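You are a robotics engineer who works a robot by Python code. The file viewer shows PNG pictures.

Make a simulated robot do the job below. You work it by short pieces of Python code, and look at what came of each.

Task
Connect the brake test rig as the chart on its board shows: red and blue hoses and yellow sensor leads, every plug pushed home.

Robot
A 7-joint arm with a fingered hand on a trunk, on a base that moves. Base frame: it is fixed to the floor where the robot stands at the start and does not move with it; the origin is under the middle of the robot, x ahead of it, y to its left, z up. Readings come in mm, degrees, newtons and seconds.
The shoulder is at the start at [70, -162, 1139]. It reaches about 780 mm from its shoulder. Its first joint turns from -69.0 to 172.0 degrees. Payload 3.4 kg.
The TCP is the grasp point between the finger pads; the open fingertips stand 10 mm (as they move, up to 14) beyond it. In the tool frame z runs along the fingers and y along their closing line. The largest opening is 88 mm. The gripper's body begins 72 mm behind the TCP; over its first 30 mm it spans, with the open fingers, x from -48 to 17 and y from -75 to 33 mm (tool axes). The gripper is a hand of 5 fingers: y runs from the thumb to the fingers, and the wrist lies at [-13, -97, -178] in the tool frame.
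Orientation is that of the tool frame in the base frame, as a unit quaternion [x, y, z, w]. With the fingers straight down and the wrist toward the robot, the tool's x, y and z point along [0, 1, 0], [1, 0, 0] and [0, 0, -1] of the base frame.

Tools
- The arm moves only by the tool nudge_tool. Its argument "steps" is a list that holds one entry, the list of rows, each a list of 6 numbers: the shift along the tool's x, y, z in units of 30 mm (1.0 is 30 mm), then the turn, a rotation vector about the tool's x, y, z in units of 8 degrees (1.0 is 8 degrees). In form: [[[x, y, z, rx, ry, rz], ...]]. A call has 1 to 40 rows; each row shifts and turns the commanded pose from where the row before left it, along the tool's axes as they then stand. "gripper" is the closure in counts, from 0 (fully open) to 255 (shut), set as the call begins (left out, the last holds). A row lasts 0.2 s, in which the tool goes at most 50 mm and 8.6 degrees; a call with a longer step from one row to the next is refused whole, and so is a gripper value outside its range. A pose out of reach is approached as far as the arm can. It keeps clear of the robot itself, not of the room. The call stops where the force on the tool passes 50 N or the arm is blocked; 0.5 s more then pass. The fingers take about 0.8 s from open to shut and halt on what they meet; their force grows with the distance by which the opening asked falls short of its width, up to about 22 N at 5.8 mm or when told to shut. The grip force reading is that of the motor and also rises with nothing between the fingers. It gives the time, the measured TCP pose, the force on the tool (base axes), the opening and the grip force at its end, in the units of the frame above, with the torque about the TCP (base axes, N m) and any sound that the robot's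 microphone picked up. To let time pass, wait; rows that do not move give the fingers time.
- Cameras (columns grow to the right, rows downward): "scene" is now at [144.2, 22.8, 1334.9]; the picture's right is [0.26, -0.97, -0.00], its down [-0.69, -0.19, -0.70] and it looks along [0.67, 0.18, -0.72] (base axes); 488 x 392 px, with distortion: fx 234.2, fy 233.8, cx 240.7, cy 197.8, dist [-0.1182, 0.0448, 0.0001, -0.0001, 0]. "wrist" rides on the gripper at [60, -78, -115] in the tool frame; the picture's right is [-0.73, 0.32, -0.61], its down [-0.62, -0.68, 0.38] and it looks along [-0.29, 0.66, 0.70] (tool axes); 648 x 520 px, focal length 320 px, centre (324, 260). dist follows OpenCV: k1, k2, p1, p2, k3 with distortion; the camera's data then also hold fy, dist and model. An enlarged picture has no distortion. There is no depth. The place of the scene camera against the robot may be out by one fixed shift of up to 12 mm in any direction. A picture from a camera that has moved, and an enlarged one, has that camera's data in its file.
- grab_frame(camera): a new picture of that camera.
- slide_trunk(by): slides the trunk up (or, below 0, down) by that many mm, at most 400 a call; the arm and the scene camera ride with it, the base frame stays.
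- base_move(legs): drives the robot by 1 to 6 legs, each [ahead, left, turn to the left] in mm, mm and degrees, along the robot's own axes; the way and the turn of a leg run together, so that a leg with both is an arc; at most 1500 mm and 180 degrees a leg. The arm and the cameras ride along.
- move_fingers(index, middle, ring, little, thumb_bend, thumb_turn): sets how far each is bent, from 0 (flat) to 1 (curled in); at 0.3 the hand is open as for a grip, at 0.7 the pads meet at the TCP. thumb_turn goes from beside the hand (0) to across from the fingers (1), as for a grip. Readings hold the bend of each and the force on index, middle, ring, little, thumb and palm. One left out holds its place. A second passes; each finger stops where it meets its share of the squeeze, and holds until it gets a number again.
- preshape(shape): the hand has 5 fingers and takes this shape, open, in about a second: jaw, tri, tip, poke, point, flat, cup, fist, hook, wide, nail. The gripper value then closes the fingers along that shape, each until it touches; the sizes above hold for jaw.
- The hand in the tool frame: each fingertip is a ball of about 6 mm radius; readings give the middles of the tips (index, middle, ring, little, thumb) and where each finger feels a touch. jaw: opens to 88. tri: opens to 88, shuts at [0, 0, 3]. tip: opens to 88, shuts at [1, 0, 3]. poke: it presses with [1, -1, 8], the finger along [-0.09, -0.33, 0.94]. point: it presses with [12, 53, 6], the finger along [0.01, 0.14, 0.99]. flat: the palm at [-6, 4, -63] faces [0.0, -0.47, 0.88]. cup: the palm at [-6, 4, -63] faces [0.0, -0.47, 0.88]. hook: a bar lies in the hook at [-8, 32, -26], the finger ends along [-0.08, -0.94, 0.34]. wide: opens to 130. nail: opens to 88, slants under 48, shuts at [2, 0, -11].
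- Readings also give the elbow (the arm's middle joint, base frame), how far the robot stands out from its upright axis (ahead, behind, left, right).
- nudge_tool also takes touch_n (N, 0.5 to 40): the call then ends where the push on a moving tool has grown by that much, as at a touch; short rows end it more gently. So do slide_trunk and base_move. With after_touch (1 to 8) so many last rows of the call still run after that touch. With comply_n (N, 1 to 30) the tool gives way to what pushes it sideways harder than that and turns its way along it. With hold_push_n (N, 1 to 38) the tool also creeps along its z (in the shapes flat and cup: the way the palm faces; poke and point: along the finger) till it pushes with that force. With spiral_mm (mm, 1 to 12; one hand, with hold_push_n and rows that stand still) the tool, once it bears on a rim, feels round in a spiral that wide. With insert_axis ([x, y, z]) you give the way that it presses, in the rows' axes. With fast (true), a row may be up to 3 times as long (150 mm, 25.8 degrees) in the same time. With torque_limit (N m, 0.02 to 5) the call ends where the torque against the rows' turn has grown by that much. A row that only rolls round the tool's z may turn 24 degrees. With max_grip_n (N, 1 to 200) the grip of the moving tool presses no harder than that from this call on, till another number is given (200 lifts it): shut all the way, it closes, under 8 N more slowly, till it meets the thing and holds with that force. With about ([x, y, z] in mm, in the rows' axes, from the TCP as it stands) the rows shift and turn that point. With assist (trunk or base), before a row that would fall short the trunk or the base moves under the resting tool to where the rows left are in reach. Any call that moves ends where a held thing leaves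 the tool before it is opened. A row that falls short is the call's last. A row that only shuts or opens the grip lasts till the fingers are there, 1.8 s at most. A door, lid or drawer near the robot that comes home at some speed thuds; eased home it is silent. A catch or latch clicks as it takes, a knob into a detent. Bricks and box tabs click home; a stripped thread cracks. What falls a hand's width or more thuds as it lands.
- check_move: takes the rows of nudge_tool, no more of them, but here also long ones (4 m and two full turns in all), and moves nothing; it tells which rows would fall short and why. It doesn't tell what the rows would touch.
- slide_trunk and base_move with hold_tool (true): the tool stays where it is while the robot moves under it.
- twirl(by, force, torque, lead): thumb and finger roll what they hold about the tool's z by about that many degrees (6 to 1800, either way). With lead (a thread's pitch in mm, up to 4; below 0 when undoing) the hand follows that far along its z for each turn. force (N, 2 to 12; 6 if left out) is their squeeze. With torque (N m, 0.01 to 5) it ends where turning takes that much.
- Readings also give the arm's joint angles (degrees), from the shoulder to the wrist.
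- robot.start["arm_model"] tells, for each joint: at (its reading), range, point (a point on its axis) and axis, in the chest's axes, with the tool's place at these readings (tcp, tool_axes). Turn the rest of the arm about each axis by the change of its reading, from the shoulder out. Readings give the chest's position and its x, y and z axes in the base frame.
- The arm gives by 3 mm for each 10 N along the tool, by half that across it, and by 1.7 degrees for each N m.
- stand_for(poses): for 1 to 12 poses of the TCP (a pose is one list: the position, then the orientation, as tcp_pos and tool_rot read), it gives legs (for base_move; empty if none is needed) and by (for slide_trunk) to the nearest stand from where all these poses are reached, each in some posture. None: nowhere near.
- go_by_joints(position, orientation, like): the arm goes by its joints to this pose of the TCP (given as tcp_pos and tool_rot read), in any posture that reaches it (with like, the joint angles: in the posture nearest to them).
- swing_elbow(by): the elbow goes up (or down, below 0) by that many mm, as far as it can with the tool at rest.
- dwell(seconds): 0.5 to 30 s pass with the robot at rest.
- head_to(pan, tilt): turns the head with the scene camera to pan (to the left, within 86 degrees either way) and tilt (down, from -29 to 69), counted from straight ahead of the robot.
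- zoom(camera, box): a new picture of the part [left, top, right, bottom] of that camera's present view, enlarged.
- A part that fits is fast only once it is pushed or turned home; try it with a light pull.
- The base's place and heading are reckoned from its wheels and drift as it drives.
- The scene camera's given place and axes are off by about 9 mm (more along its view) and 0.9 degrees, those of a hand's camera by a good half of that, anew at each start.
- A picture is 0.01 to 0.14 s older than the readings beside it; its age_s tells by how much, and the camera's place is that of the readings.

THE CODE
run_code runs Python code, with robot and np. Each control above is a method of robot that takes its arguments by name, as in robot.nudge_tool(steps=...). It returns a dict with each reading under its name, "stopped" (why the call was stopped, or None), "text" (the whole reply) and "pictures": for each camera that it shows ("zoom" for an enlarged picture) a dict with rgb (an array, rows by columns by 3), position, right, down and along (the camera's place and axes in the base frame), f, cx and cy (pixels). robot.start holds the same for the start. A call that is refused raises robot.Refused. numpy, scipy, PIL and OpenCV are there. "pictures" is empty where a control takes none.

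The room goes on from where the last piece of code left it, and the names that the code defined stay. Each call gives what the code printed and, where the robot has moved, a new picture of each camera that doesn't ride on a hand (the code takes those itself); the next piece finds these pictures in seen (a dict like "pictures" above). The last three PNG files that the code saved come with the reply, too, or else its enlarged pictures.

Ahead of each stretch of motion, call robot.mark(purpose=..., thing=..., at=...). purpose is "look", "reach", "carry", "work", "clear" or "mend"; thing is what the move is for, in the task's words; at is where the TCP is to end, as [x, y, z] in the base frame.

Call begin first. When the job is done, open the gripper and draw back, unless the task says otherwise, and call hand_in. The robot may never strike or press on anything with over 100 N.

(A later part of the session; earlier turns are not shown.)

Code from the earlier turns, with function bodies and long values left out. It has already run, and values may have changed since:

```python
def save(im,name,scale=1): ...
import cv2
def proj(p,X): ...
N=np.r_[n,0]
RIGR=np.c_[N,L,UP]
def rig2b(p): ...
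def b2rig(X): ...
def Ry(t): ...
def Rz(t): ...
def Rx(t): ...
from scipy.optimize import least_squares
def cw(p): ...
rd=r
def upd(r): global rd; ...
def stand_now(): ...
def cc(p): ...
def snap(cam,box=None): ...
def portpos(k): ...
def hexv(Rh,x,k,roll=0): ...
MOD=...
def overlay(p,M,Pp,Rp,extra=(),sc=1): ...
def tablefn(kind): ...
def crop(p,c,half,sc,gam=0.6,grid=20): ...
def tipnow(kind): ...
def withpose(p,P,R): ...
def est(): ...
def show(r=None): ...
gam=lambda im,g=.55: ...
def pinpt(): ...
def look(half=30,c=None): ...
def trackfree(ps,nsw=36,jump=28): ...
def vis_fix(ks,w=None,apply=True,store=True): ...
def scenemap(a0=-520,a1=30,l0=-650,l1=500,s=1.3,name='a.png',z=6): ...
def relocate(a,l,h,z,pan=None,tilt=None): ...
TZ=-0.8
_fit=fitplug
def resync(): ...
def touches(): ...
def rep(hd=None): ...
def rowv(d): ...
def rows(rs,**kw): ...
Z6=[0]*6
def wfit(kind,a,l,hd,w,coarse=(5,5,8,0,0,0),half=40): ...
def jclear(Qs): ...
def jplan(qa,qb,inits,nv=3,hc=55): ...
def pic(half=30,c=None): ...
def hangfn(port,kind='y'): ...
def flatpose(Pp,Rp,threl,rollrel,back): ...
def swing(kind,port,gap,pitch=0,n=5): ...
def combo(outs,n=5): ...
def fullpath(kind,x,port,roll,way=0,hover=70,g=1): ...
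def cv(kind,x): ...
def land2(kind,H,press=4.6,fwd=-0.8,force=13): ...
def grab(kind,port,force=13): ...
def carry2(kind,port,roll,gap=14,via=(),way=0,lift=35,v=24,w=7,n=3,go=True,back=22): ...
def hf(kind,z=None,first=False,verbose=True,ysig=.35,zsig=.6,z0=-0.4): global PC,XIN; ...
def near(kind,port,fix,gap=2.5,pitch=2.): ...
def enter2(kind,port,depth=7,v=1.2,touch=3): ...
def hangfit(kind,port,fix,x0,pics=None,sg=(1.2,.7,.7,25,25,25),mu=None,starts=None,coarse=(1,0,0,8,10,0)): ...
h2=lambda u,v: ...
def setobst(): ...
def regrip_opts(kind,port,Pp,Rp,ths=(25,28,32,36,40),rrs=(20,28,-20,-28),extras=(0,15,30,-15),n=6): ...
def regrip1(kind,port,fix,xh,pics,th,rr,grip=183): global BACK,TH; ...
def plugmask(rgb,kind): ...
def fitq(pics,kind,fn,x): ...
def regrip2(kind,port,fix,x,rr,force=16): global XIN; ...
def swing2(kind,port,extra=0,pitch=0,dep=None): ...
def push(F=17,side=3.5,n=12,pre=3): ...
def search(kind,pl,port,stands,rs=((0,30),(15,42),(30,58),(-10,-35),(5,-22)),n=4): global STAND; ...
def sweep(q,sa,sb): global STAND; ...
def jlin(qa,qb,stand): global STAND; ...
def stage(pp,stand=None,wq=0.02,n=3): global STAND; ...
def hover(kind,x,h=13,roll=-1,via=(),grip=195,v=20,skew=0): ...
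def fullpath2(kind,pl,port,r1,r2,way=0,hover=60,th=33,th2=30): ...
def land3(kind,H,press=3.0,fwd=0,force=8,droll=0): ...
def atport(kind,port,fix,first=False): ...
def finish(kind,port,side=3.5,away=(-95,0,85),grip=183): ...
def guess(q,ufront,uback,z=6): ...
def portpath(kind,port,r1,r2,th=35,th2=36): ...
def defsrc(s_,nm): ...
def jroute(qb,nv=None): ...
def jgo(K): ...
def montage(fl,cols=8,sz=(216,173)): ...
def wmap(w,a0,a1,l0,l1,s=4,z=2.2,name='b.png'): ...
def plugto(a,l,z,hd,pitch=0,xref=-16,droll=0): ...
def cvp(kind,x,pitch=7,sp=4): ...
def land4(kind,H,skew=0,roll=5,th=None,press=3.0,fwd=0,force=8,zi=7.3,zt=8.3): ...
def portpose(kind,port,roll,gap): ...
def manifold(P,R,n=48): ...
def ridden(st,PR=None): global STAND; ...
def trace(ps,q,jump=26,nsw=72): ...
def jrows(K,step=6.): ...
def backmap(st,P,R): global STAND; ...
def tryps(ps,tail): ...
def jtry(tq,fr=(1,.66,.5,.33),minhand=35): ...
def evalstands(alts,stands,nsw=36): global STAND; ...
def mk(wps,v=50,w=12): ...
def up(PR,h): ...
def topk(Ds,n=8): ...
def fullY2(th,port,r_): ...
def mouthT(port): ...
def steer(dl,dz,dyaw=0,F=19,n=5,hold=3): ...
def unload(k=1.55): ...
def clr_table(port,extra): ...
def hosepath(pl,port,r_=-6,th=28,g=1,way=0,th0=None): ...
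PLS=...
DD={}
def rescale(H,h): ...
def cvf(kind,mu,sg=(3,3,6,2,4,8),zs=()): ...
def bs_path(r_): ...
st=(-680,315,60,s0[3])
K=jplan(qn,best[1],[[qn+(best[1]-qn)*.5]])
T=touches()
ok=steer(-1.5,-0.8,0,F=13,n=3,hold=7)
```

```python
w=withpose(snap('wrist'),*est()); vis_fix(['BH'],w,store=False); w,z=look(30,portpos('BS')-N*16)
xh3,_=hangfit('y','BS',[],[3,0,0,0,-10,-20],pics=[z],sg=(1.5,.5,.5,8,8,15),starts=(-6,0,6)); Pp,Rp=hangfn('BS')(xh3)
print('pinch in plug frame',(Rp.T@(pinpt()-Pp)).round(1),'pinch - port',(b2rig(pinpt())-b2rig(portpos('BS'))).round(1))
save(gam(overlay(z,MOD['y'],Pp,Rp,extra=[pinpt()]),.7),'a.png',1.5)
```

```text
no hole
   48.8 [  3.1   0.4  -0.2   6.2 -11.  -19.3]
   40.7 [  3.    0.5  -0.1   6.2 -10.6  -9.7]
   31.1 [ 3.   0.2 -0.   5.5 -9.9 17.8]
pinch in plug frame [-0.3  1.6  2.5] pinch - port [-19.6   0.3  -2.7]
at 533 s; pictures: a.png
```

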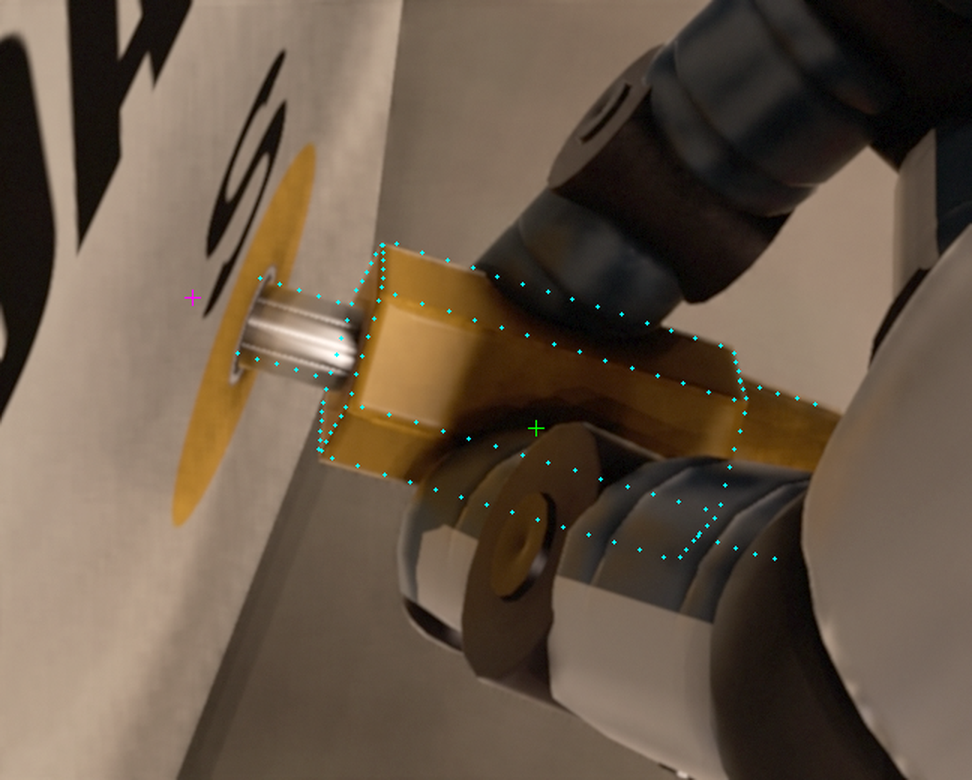

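```python
rows([rowv((-1.2,.4,.9))]*3+[rowv((0,.4,1.0))]+[Z6]*3); rep(); print(mouthT('BS'))
w,z=look(30,portpos('BS')-N*16)
xh3,_=hangfit('y','BS',[],[3.5,0,0,2,-3,-20],pics=[z],sg=(1.5,.7,.7,8,8,15),starts=(-6,0,6)); Pp,Rp=hangfn('BS')(xh3)
print('pinch in plug frame',(Rp.T@(pinpt()-Pp)).round(1),'pinch - port',(b2rig(pinpt())-b2rig(portpos('BS'))).round(1))
save(gam(overlay(z,MOD['y'],Pp,Rp,extra=[pinpt()]),.7),'a.png',1.5)
```

```text
t 534.9 tcp(rig) [-20.6 206.3  60.3] F(rig) [-7.1  2.2 -0.1] w 7.0 gf 18.5 ff [15.0, 0.0, 0.0, 0.0, 16.0, 0.1] q [13, 17, 64, 61, -37, -59, 112]
   mean F(rig) [-8.1  1.3 -0.8]
   > touch: [[1.0, 8.2, 2.9], -, -, -, [2.6, -3.6, 2.1]]
  tip 0 [1.3 8.4 3.3] z 57.55 touch(along,left,up) [-0.5  0.2  0.2] f 15.0
  tip 4 [ 1.7 -8.4  1.5] z 62.209999999999994 touch(along,left,up) [ 0.8 -4.8 -0.9] f 16.0
(array([-39.,  -5.,  43.]), array([-33.,  30.,  40.]), array([-8.098,  1.26 , -0.75 ]))
   45.1 [  5.6   0.1   0.1  -0.2  -9.5 -17.3]
   44.6 [  5.6   0.1   0.1  -0.1  -9.5 -10.2]
   34.9 [  5.2  -0.2   0.   -4.1  -1.5 -12.1]
pinch in plug frame [-1.1  2.   5.7] pinch - port [-18.3   3.7   1.1]
at 535 s; pictures: scene, a.png
```

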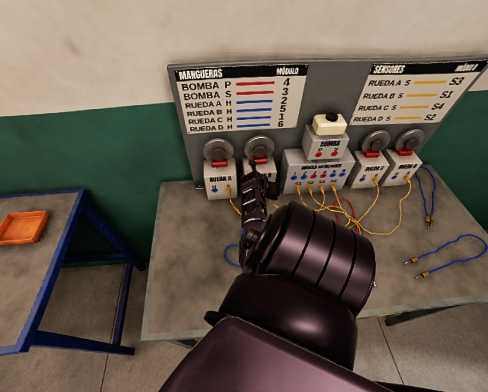

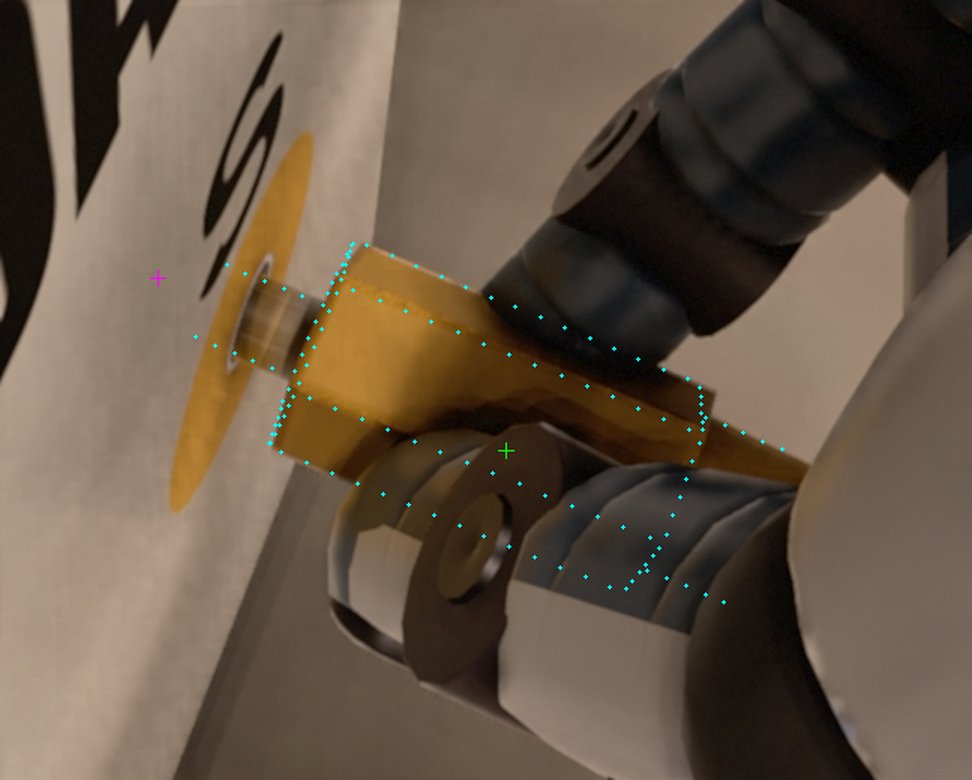

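```python
ok=steer(-1.0,0,0,F=14,n=2,hold=7); print(mouthT('BS'))
if ok: print(finish('y','BS',side=0,away=(-85,10,60)))
else: save(pic(),'a.png',1.5)
```

```text
t 537.0 tcp(rig) [-14.6 204.3  60. ] F(rig) [-9.2  0.6  0.1] w 6.9 gf 18.1 ff [15.3, 0.1, 0.0, 0.0, 16.8, 0.0] q [13, 19, 64, 59, -37, -58, 113]
   mean F(rig) [-10.7   1.3  -0.6]
   > touch: [[1.4, 8.2, 2.7], -, -, -, [1.1, -3.8, 1.3]]
   > heard: snap
  tip 0 [1.3 8.4 3.3] z 57.23 touch(along,left,up) [-0.2  0.1  0.6] f 15.3
  tip 4 [ 1.  -7.6  1.2] z 61.65 touch(along,left,up) [-0.1 -3.7 -0.7] f 16.8
(array([-30., -14.,  29.]), array([-26.,  18.,  30.]), array([-10.693,   1.295,  -0.63 ]))
t 538.3 tcp(rig) [-17.8 202.9  60.4] F(rig) [ 2.7  1.6 -1.7] w 6.1 gf 18.2 ff [14.2, 0.0, 0.1, 0.1, 15.0, 0.1] q [12, 17, 64, 62, -36, -59, 112]
   mean F(rig) [ 2.9  1.  -1.7]
   > touch: [[1.5, 6.5, 3.4], -, -, -, [2.7, -4.9, 1.7]]
PULL 2.9
8 rows; hand clearance 13.6 | every row is in reach
meas-plan [-2.4 -0.8  1.3] 0.07 t 541.4 tcp(rig) [-105.3  212.2  122.9] F(rig) [-0.6 -0.4  0.8] w 26.9 gf 0.1 ff [0.1, 0.0, 0.0, 0.1, 0.0, 0.0] q [6, 0, 65, 99, -33, -75, 100]
True
at 541 s; pictures: scene, a.png
```

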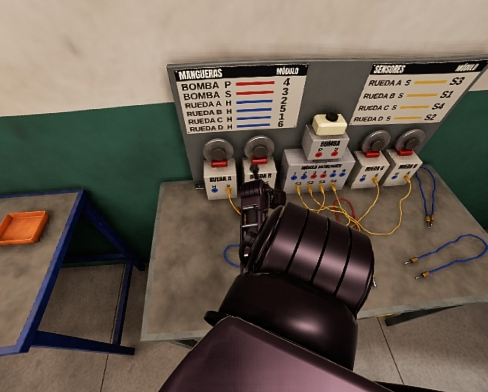

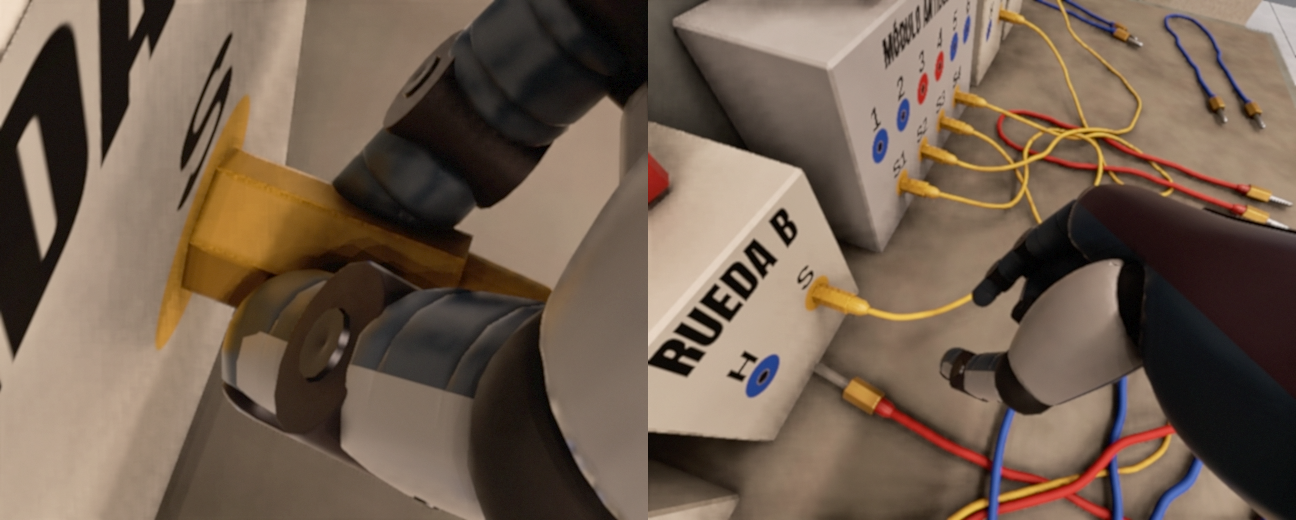

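```python
s0=stand_now()
SG=[(round(s0[0]),l_,h_,z_) for l_,h_ in ((313,60),(375,60),(375,75),(375,45),(313,75),(375,90)) for z_ in (270,305,340,380,420,500,563)]
for nm,port in (('B1a','AH'),('B1b','2'),('B2a','5'),('B2b','BH')):
    for g in (1,-1):
        DD[nm,port,g]=evalstands([((g,th,r_),hosepath(PLS[nm],port,g=g,th=th,r_=r_)) for th,r_ in (((24,0),(24,15),(30,-6)) if port in('AH','BH') else ((24,-6),(30,-6)))],SG,48); print(nm,port,g); topk([DD[nm,port,g]],2)
        print('    here',[round(DD[nm,port,g][s_][0]) for s_ in SG[:7]])
print('ALL fwd'); _=topk([DD[k+(1,)] for k in (('B1a','AH'),('B1b','2'),('B2a','5'),('B2b','BH'))],3)
```

```text
B1a AH 1
(-684, 313, 60, 340) [(14, (1, 30, -6))]
       [118  62 119  73   2  67  -6] [ 94   0 128  81   5  34 -41]
(-684, 313, 60, 305) [(13, (1, 30, -6))]
       [128  59 111  76  -1  68  -6] [ 99  -1 126  84   4  35 -43]
    here [10, 13, 14, 11, 4, -99, -99]
B1a AH -1
(-684, 375, 45, 563) [(40, (-1, 24, 15))]
       [-26  82 -55  83   0 -41 129] [ 34  50 -58  48  88 -28 -74]
(-684, 375, 60, 563) [(34, (-1, 24, 15))]
       [-30  12  75  77  12 -43  -6] [  0  56 -14  55  82 -32 -77]
    here [12, 13, 16, 20, 22, 25, 33]
B1b 2 1
(-684, 313, 60, 340) [(27, (1, 24, -6))]
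       [131  59 109  92   3  54 -13] [ 79  33 105  94 -74 -34  25]
(-684, 313, 60, 380) [(27, (1, 24, -6))]
       [-31 112 -72  88 -20  54   7] [ -13  113  -65   90 -114   44   -1]
    here [23, 26, 27, 27, 25, 5, -50]
B1b 2 -1
(-684, 313, 60, 420) [(8, (-1, 30, -6))]
       [-57   8  61 124   9 -72  25] [ -57   61   49   31  146  -72 -140]
(-684, 313, 60, 305) [(6, (-1, 24, -6))]
       [-55 127 -87 134 145  65  26] [  70  114 -115   41    1   75   44]
    here [6, 6, 4, 4, 8, -99, -99]
B2a 5 1
(-684, 375, 60, 340) [(34, (1, 24, -6))]
       [128  58 103 110  20  44 -25] [ 88  69 113  64 -85 -24  15]
(-684, 313, 75, 380) [(32, (1, 30, -6))]
       [129  71 102 109  20  41 -14] [102  86 114  68 -49 -13 -26]
    here [22, 23, 26, 30, 31, 7, 17]
B2a 5 -1
(-684, 313, 60, 270) [(-99, None)]
(-684, 313, 60, 305) [(-99, None)]
    here [-99, -99, -99, -99, -99, -99, -99]
B2b BH 1
(-684, 313, 75, 563) [(34, (1, 24, 15))]
       [-14  79 -93  88  -3  29  11] [  15   78  -92   60 -109   30    8]
(-684, 375, 75, 563) [(33, (1, 24, 0))]
       [ -12   74 -108   79   19   35  -11] [  11   73  -92   53 -109   40    3]
    here [10, 12, 15, 19, 23, 5, 23]
B2b BH -1
(-684, 375, 45, 563) [(13, (-1, 24, 15))]
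       [-52  -1  27 117 -23 -61  51] [ 37  64 -89  43 -17  25  50]
(-684, 375, 45, 500) [(11, (-1, 24, 15))]
       [-55  -3  33 132 -17 -69  42] [  0  64 -15  62  93 -40 -89]
    here [-99, -99, -99, -99, -99, 5, 9]
ALL fwd
(-684, 313, 60, 340) [(14, (1, 30, -6)), (27, (1, 24, -6)), (26, (1, 30, -6)), (15, (1, 30, -6))]
       [118  62 119  73   2  67  -6] [ 94   0 128  81   5  34 -41]
       [131  59 109  92   3  54 -13] [ 79  33 105  94 -74 -34  25]
       [137  52 112 118  -2  40   9] [119  62 107  81 -28 -11 -55]
       [  80   27  117  129 -114  -65  127] [  86    7  116   97 -116  -17   79]
(-684, 313, 60, 305) [(13, (1, 30, -6)), (26, (1, 30, -6)), (23, (1, 30, -6)), (12, (1, 30, -6))]
       [128  59 111  76  -1  68  -6] [ 99  -1 126  84   4  35 -43]
       [130  53 107  95   1  55  -9] [ 84  33 102  99 -64 -34  14]
       [139  46 107 121   2  43   3] [120  59 100  84 -51 -13 -31]
       [  89   28  111  132 -122  -62  127] [  92    7  113  100 -118  -18   77]
(-684, 313, 75, 340) [(12, (1, 30, -6)), (26, (1, 30, -6)), (26, (1, 24, -6)), (20, (1, 30, -6))]
       [ -15  101 -109   65   -1   69   -8] [-52 121 -12  87 -93  69  11]
       [140  73  87  86   9  55 -17] [113  62 104  92 -34 -13 -37]
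       [ 109   65  104  113 -137  -53  137] [ 98  82 106  67 -84 -22  12]
       [109  60 109 124  43  42 -38] [  65   21  105   99  100   38 -122]
at 541 s; pictures: none, as the robot has not moved
```

```python
TH=27; BACK=17; st=tuple(s0[:3])+(340,)
pp=hosepath(PLS['B1a'],'AH',th=TH,r_=0); pp=[up(pp[0],25)]+pp
cand=stage(pp,st,n=4)
STAND=st; b,qs=trackfree(pp,72,26); STAND=None; print(round(b)); print(qs.round().astype(int))
```

```text
[130  61 111  75   0  68  -8] margin 13
    arm first {'hand': -12, 'elbow': 176, 'body': 38, 'dev': 368, 'len': 1079, 'sink': 0} sweep (54, -684)
    base first sweep (82, -684) {'hand': -12, 'elbow': 176, 'body': 38, 'dev': 368, 'len': 1079, 'sink': 0}
[146  63 109  75 -15  70   3] margin 11
    arm first {'hand': -14, 'elbow': 179, 'body': 38, 'dev': 383, 'len': 1133, 'sink': 0} sweep (54, -684)
    base first sweep (82, -684) {'hand': -14, 'elbow': 179, 'body': 38, 'dev': 383, 'len': 1133, 'sink': 0}
[114  57 112  75  15  70 -18] margin 11
    arm first {'hand': -9, 'elbow': 174, 'body': 38, 'dev': 357, 'len': 1042, 'sink': 0} sweep (54, -684)
    base first sweep (82, -684) {'hand': -9, 'elbow': 174, 'body': 38, 'dev': 357, 'len': 1042, 'sink': 0}
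[ 105   55  111   75 -156  -72  155] margin 8
    arm first {'hand': 57, 'elbow': 173, 'body': 38, 'dev': 129, 'len': 440, 'sink': 0} sweep (54, -684)
    base first sweep (82, -684) {'hand': 57, 'elbow': 173, 'body': 38, 'dev': 129, 'len': 440, 'sink': 0}
13
[[130  61 111  75   0  68  -8]
 [128  64 116  73  -3  67  -4]
 [114  69 131  67  -3  66  -2]
 [115  64 122  71   4  66  -8]
 [106  50 122  82  15  59 -19]
 [ 97  36 120  90  28  55 -33]
 [ 92  23 118  96  38  53 -44]
 [ 90  13 116 100  44  50 -52]
 [ 94   6 119 103  40  43 -53]
 [ 97   0 123 104  35  37 -53]
 [ 99  -5 126 104  29  31 -53]
 [101  -8 129 103  24  26 -53]
 [ 99  -6 128  96  22  27 -55]
 [ 95   0 124  82  24  33 -57]]
at 541 s; pictures: none, as the robot has not moved
```

```python
qn=np.array(rd['joint angles']); qb=cand[0]
K1=jplan(qn,qb,[[qn+(qb-qn)*.5],[np.array([50,10,110,105,0,-10,40.])]])
K2=jplan(qn,qb,[[qn+(qb-qn)*u for u in (.33,.66)]])
print([ (z_,[v.round() for v in jclear(qb[None])[:3]]) for z_ in (0,)])
for z_ in (563,500,440,390,340):
    STAND=tuple(s0[:3])+(z_,); print(z_,[int(v[0]) for v in jclear(qb[None])[:3]]); STAND=None
```

```text
cost [960, 960] len 503 clear hand/elbow/body 58.0 182.0 38.0
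   [  6   0  65  99 -33 -75 100] [-107.  214.  123.]
   [ 52  13 130 120  19 -41  42] [-149.   42.  290.]
   [130  61 111  75   0  68  -8] [-186.   16.  318.]
cost [843] len 411 clear hand/elbow/body 67.0 182.0 38.0
   [  6   0  65  99 -33 -75 100] [-107.  214.  123.]
   [ 43  13 125 108   3 -67  58] [-91. 125. 198.]
   [ 83  27 130 111   4  -7  26] [-137.   54.  275.]
   [130  61 111  75   0  68  -8] [-186.   16.  318.]
[(0, [array([123.]), array([182.]), array([293.])])]
563 [122, 181, 293]
500 [79, 180, 293]
440 [57, 156, 293]
390 [42, 140, 293]
340 [39, 125, 293]
at 541 s; pictures: none, as the robot has not moved
```

```python
robot.mark(purpose='reach',thing='blue hose plug for RUEDA A H',at=rig2b([-185,17,7]).tolist())
if jgo(K1):
    qn=np.array(rd['joint angles']); STAND=tuple(s0[:3])+(340,); c_=[int(v[0]) for v in jclear(qn[None])[:3]]; STAND=None; print(c_)
    if c_[0]>25:
        upd(robot.slide_trunk(by=float(340-stand_now()[3]))); resync(); show()
        w=withpose(snap('wrist'),*est()); wmap(w,-330,-60,-140,160,3,z=6); save(gam(w['rgb'],.8),'a.png',1.3)
```

```text
meas-plan [ 0.6 -1.2  0. ] t 543.8 tcp(rig) [-148.6   40.   289.4] F(rig) [ 0.7 -0.4 -0.4] w 26.9 gf 0.0 ff [0.1, 0.0, 0.0, 0.1, 0.0, 0.0] q [51, 13, 130, 121, 18, -41, 44]
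meas-plan [ 0.1 -0.3  0.2] t 546.6 tcp(rig) [-185.9   15.4  318. ] F(rig) [ 0.1 -0.  -0.2] w 26.9 gf 0.2 ff [0.0, 0.0, 0.1, 0.1, 0.1, 0.0] q [128, 60, 111, 76, 2, 68, -9]
[41, 125, 291]
t 549.8 tcp(rig) [-184.6   16.1   94.7] F(rig) [ 0.3 -0.2 -1.1] w 26.9 gf 0.0 ff [0.1, 0.1, 0.0, 0.0, 0.1, 0.1] q [128, 60, 111, 76, 2, 68, -9]
at 550 s; pictures: scene, b.png, a.png
```

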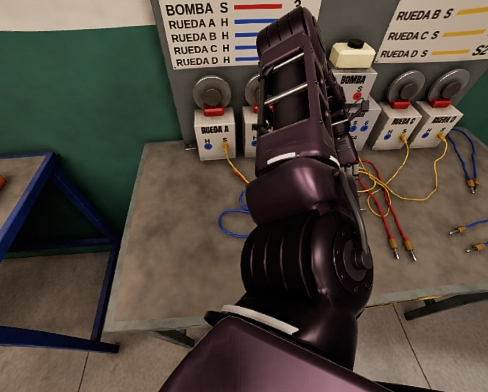

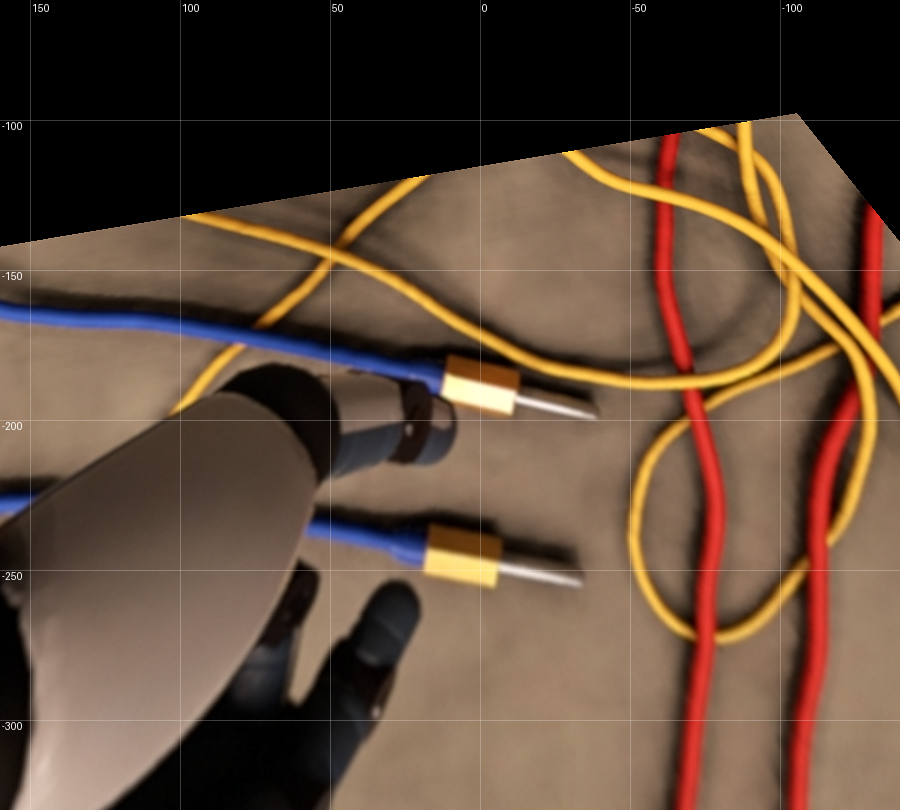

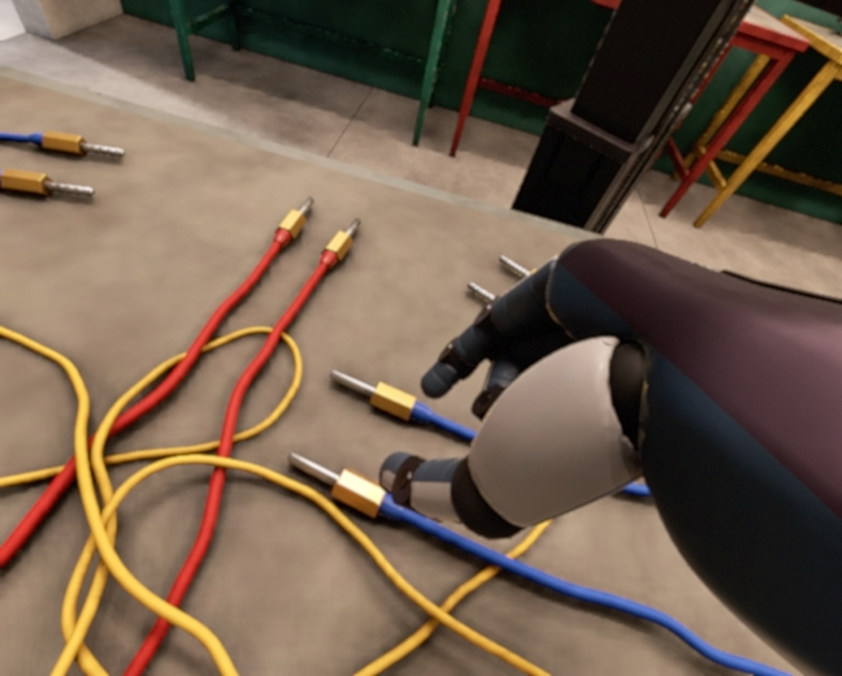

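```python
g_=guess(cw(w),(340/1.3,484/1.3),(380/1.3,503/1.3),z=6.5); print(g_); x1a,i1=wfit('h',*g_,w,half=46)
g_=guess(cw(w),(378/1.3,393/1.3),(412/1.3,409/1.3),z=6.5); x1b,i2=wfit('h',*g_,w,half=46); save(np.hstack([i1,i2]),'b.png'); print(x1a,x1b)
x1a[3:]=[TZ,0,0]
if abs(x1a[0]+188)<8 and abs(x1a[1])<8:
    H=hover('h',x1a,h=12,roll=1,grip=191)
```

```text
(np.float64(-187.12408374967276), np.float64(0.974170619787464), np.float64(-101.57161625241943))
   56.5 [-181.36   -0.33  -94.09   -0.78   -7.04   -0.08]
   54.4 [-180.74   -0.26  -91.17   -0.77   -4.16   -0.13]
   54.2 [-180.75   -0.26  -91.2    -0.78   -3.98   -0.11]
   84.5 [-244.02    6.36 -100.33   -0.74    4.73   -0.27]
   84.5 [-244.02    6.36 -100.32   -0.74    4.73   -0.28]
   82.0 [-244.02    6.36 -100.35   -0.74    4.73   -0.28]
[-181.361   -0.333  -94.086   -0.783   -7.043   -0.08 ] [-244.022    6.362 -100.328   -0.745    4.732   -0.272]
7 rows; hand clearance 9.5 | every row is in reach
meas-plan [-0.2 -0.7 -0.7] 0.37 t 551.3 tcp(rig) [-181.    18.6   19.7] F(rig) [-0.   0.2 -0.4] w 21.2 gf 0.0 ff [0.1, 0.0, 0.0, 0.0, 0.0, 0.1] q [114, 67, 131, 72, -6, 61, -3]
   45.8 [-5.77  1.17 -0.14 -3.09 -0.52 11.9 ]
   28.6 [-3.84  1.33  0.91 -0.08  0.75 18.26]
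   27.6 [-3.88  1.29  1.17 -0.44  0.04 19.  ]
boot - pinch (along,left,up) [ -0.74  -4.28 -11.85] yaw -2.8
at 551 s; pictures: scene, b.png, a.png
```

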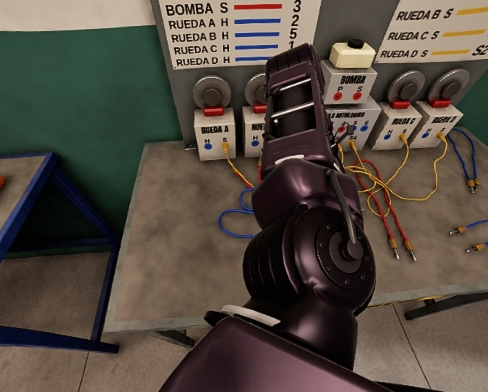

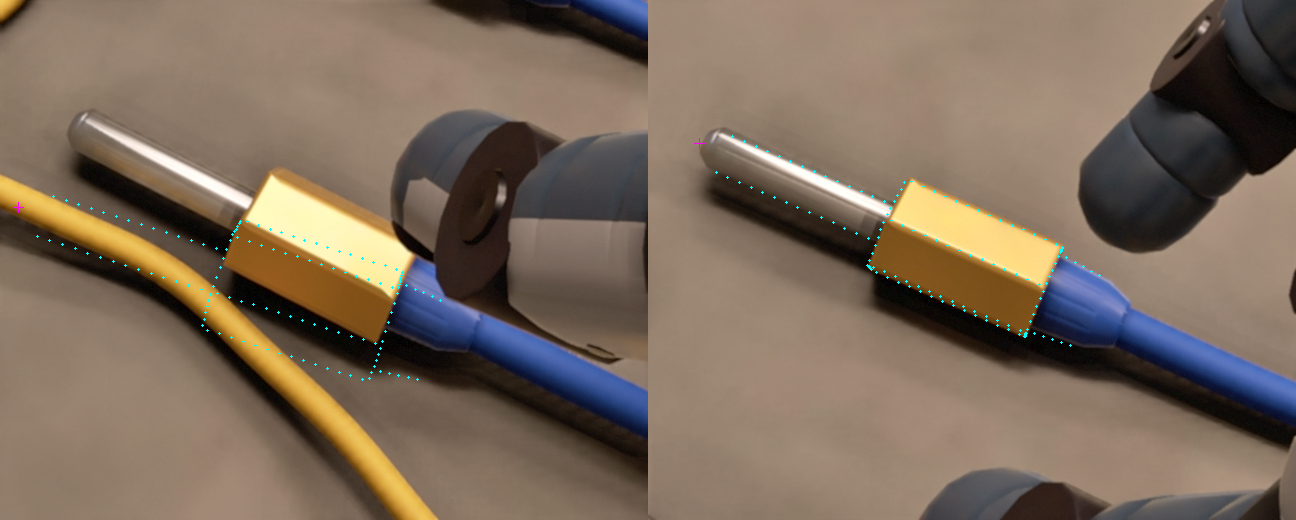

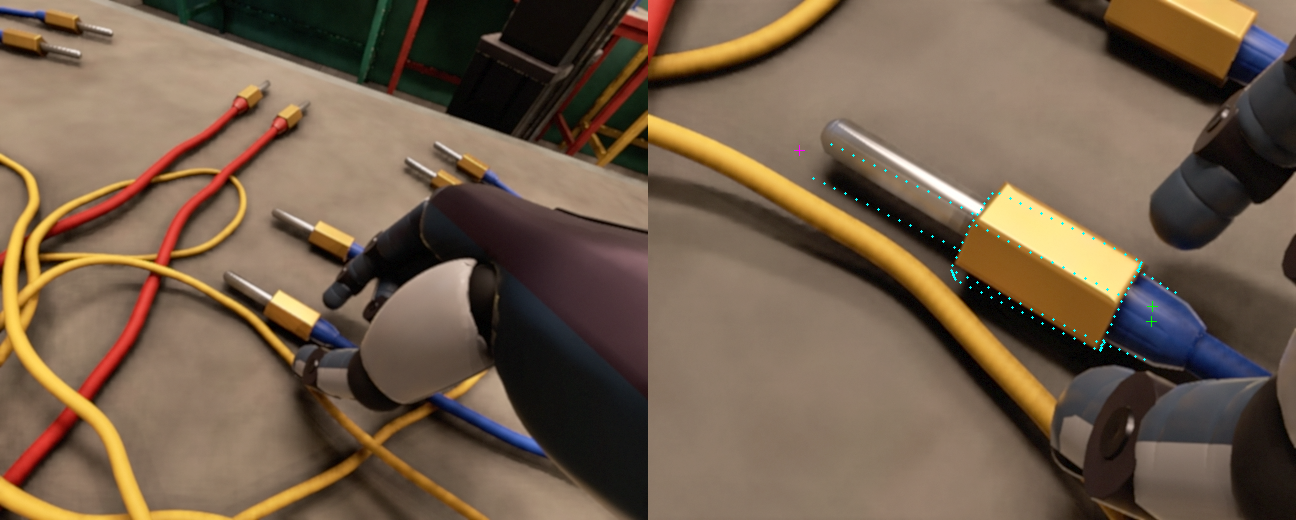

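```python
w2,z2=look(40,rig2b([-188,-4,6]))
fnT=tablefn('h'); mu=np.array([-187.3,1,-101.5,TZ,0,0])
pr_=lambda x:(np.array(x)-mu)/np.array([3,3,4,1,2,1])
out=[]
for da in (-1.5,0,1.5):
    for dh in (-2,0,2):
        x=_fit([z2],'h',fnT,mu+[da,0,dh,0,0,0],pr_,ranges=(1.2,.8,.5,.35,.3),verbose=False); out.append((fitq([z2],'h',fnT,x),x))
out.sort(key=lambda t:-t[0]); print([(round(s_),x.round(1)) for s_,x in out[:3]]); x1a=out[0][1]
save(gam(overlay(z2,MOD['h'],*fnT(x1a),sc=2),.7),'a.png')
```

```text
[(93, array([-189.8,    0.6, -103. ,   -4.6,    8.4,   -0.2])), (87, array([-189.2,    0.8, -103.7,   -3.5,    8.1,    1.2])), (83, array([-189.5,    0.6, -100.4,   -4. ,    7.5,   -0. ]))]
at 551 s; pictures: a.png
```

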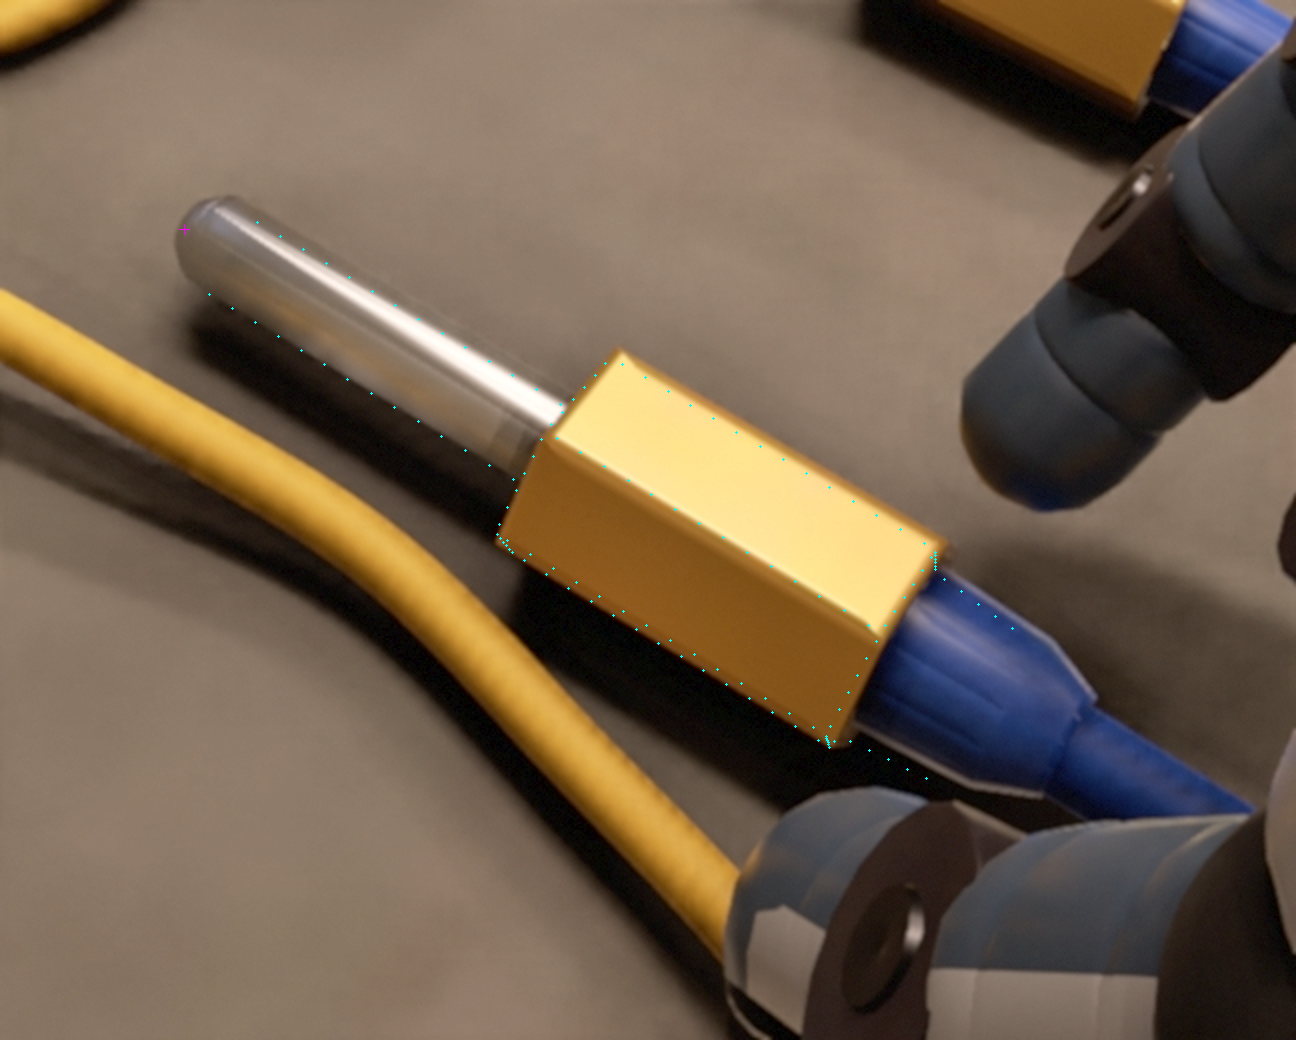

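```python
def plugmask(rgb,kind):
    hsv=cv2.cvtColor(cv2.GaussianBlur(rgb,(3,3),0),cv2.COLOR_RGB2HSV).astype(int);h,s,v=hsv[...,0],hsv[...,1],hsv[...,2]
    m=(h>8)&(h<30)&(s>np.where(v>150,115,np.where(v>90,135,160)))&(v>40)
    if kind=='h': m|=(h>15)&(h<34)&(v>215)&(s>55)
    return m
Mh=MOD['h']; Vh=lambda k,e:hexv(Mh['Rh'],e*Mh['Lh']/2,k)
Pp,Rp=fnT(x1a); print([(k,e,(proj(cc(z2),Pp+Rp@Vh(k,e))[0]*2).round().tolist()) for e in (1,-1) for k in range(6)])
Mh.update(pr=3.2,boot=[(-12,5.75),(-20.5,5.7),(-26,3.75)])
z2.pop('_im',None); out=[]
for da in (-1.5,0,1.5):
    for dh in (-2,0,2):
        x=_fit([z2],'h',fnT,mu+[da,0,dh,0,0,0],pr_,ranges=(1.2,.8,.5,.35,.3),verbose=False); out.append((fitq([z2],'h',fnT,x),x))
out.sort(key=lambda t:-t[0]); print([(round(s_),x.round(1)) for s_,x in out[:4]]); x1a=out[0][1]
save(gam(overlay(z2,MOD['h'],*fnT(x1a),sc=2),.7),'a.png')
```

```text
[(0, 1, [495.0, 532.0]), (1, 1, [545.0, 430.0]), (2, 1, [611.0, 357.0]), (3, 1, [623.0, 385.0]), (4, 1, [576.0, 480.0]), (5, 1, [513.0, 554.0]), (0, -1, [825.0, 735.0]), (1, -1, [880.0, 632.0]), (2, -1, [935.0, 550.0]), (3, -1, [935.0, 571.0]), (4, -1, [883.0, 666.0]), (5, -1, [829.0, 748.0])]
[(87, array([-189.2,    0.8, -103. ,   -3.5,    8.2,    1.8])), (87, array([-189.8,    0.6, -102.1,   -4.6,    8.5,    0.1])), (86, array([-189.7,    0.6, -101.9,   -4.3,    8.5,   -0.2])), (86, array([-189.8,    0.6, -102.1,   -4.6,    8.6,    0.1]))]
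at 551 s; pictures: a.png
```

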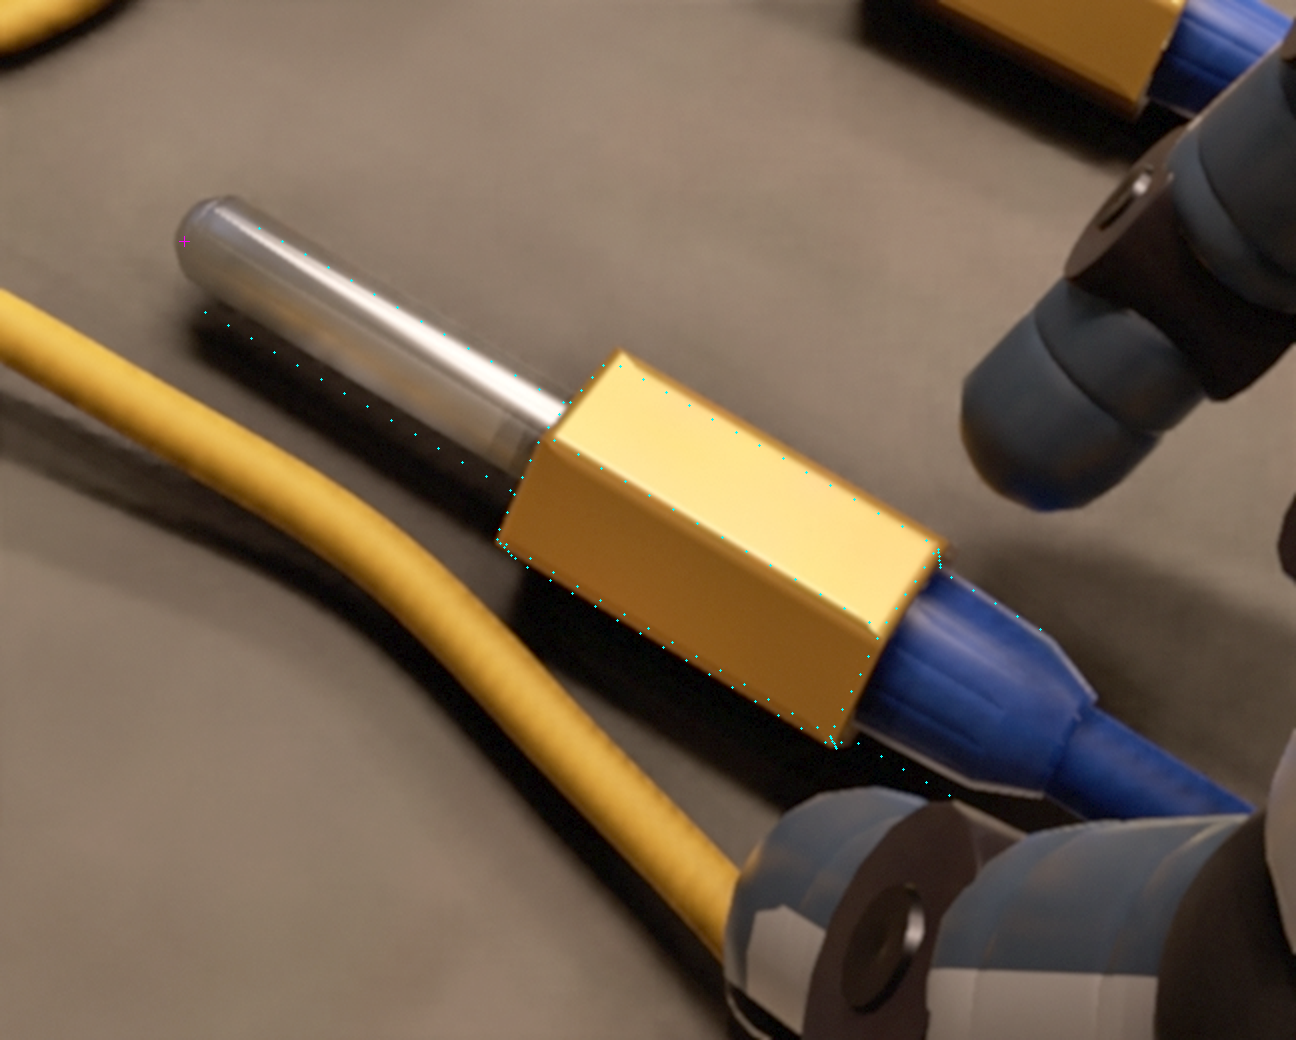

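```python
c1=crop(z2,(330,270),150,4,gam=.7); c2=crop(z2,(130,135),60,8,gam=.7)
save(c1,'a.png'); save(c2,'b.png')
```

```text
at 551 s; pictures: a.png, b.png
```

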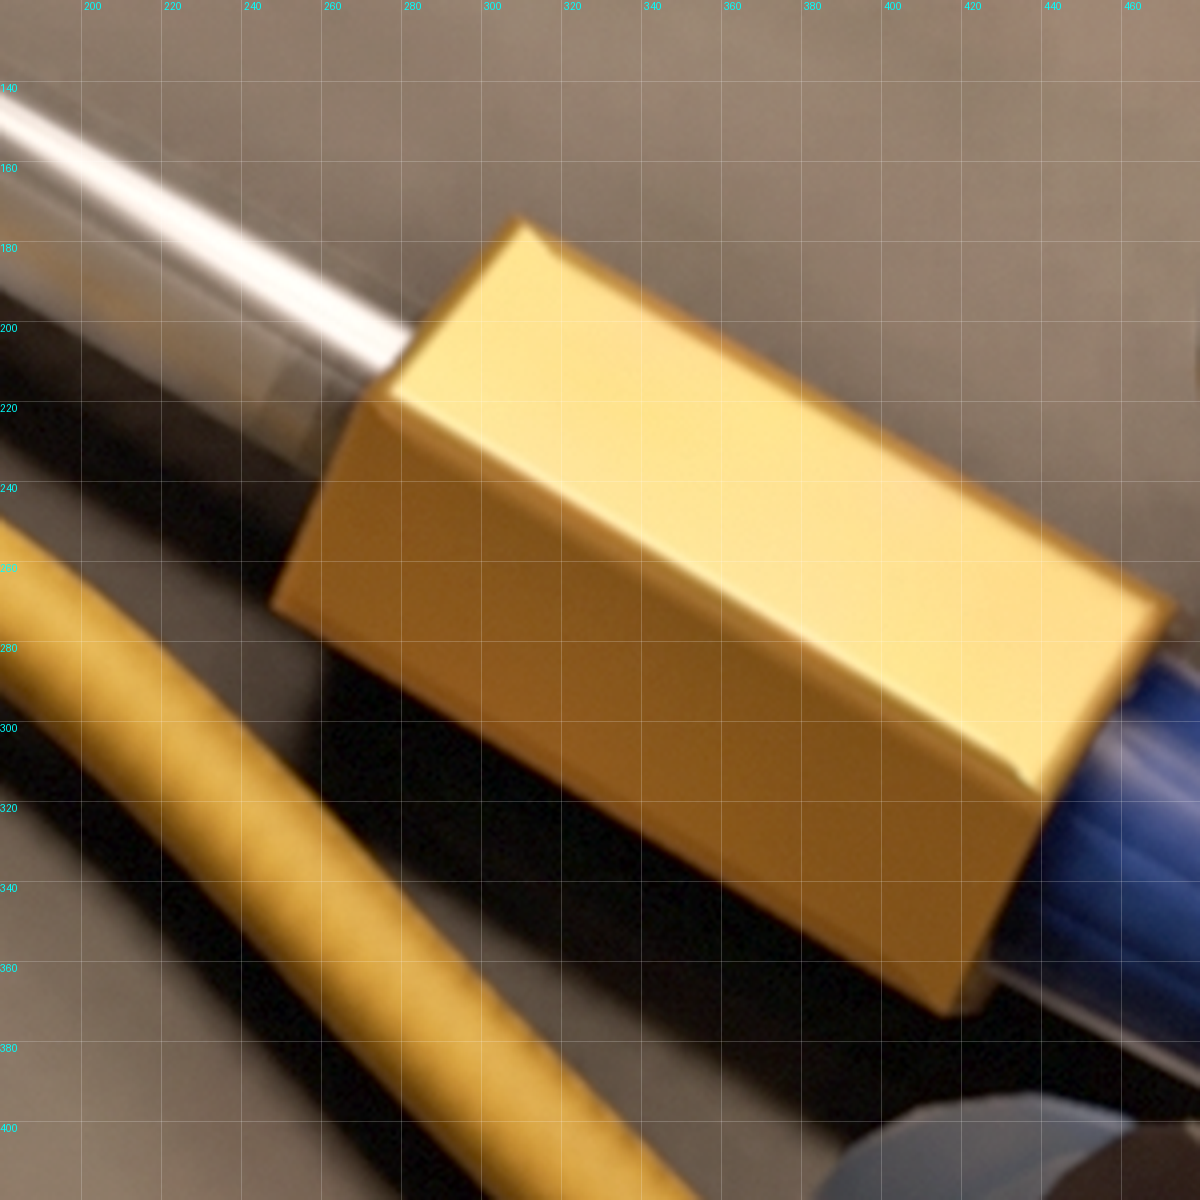

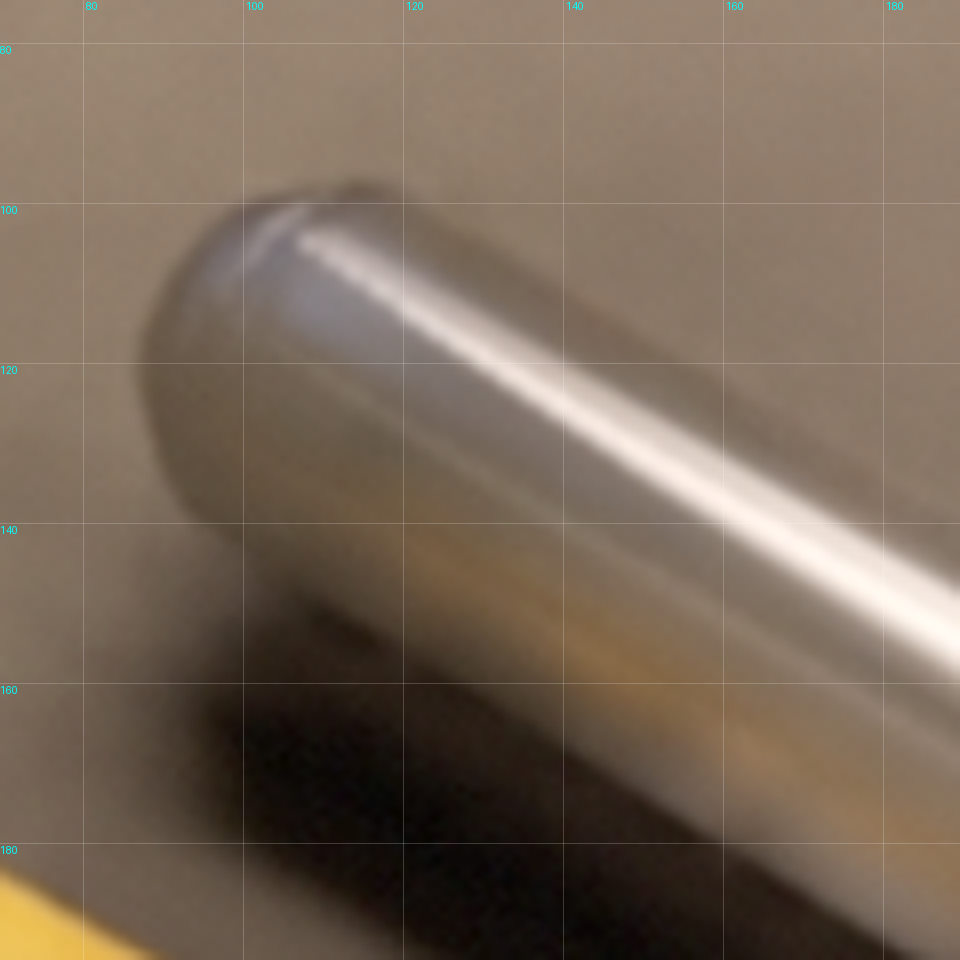

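```python
VO=[(0,1,247.4,271.4),(1,1,271.6,218.4),(2,1,308.6,172.9),(0,-1,415.9,373.9),(1,-1,440.4,325.1),(2,-1,473.9,270.4)]
q=cc(z2)
def lined(A,B_,uv):
    a_,b_=proj(q,np.array([A,B_])); t=(b_-a_)/np.linalg.norm(b_-a_); d=np.array(uv)-a_; return d[0]*t[1]-d[1]*t[0]
def f(x):
    Rh_,Lh_,pr,pl=x[:4]; Pp=rig2b([x[4],x[5],Rh_*.866+x[7]]); Rp=RIGR@Rz(np.radians(x[6]))@Ry(np.radians(x[9]))@Rx(np.radians(x[8]))
    r=list((proj(q,Pp+np.array([hexv(Rh_,e*Lh_/2,k) for k,e,_,_ in VO])@Rp.T)-np.array([v[2:] for v in VO])).ravel())
    c=Rp.T@(q['position']-Pp); u=np.array([0,-c[2],c[1]]); u/=np.linalg.norm(u)
    for uv,sg in (((120,99),1),((180,133.5),1),((100,142.5),-1),((160,180),-1),((255,236),-1)):
        r.append(lined(Pp+Rp@(np.r_[12,0,0]+sg*u*pr),Pp+Rp@(np.r_[40,0,0]+sg*u*pr),uv))
    T=proj(q,np.array([Pp+Rp[:,0]*(Lh_/2+pl),Pp])); t=(T[0]-T[1])/np.linalg.norm(T[0]-T[1]); r.append((np.array([91.5,110])-T[0])@t)
    return np.r_[r,(x[7]-TZ)/.3,x[8]/1,x[9]/.5]
for sgn in (1,):
    s=least_squares(f,[7.5,24,3.2,29.7,-188,1,-102,TZ,0,0]); print(s.x.round(2),s.fun.round(1))
```

```text
[   7.99   23.69    3.05   29.59 -188.06    1.37 -102.97   -0.8    -0.28   -0.08] [ 0.3  0.9 -1.   1.1 -0.7  0.4 -0.9  0.5  1.3 -2.8  0.3  1.1  0.9 -0.2 -0.1  1.  -0.2  0.   0.  -0.3 -0.2]
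at 551 s; pictures: none, as the robot has not moved
```

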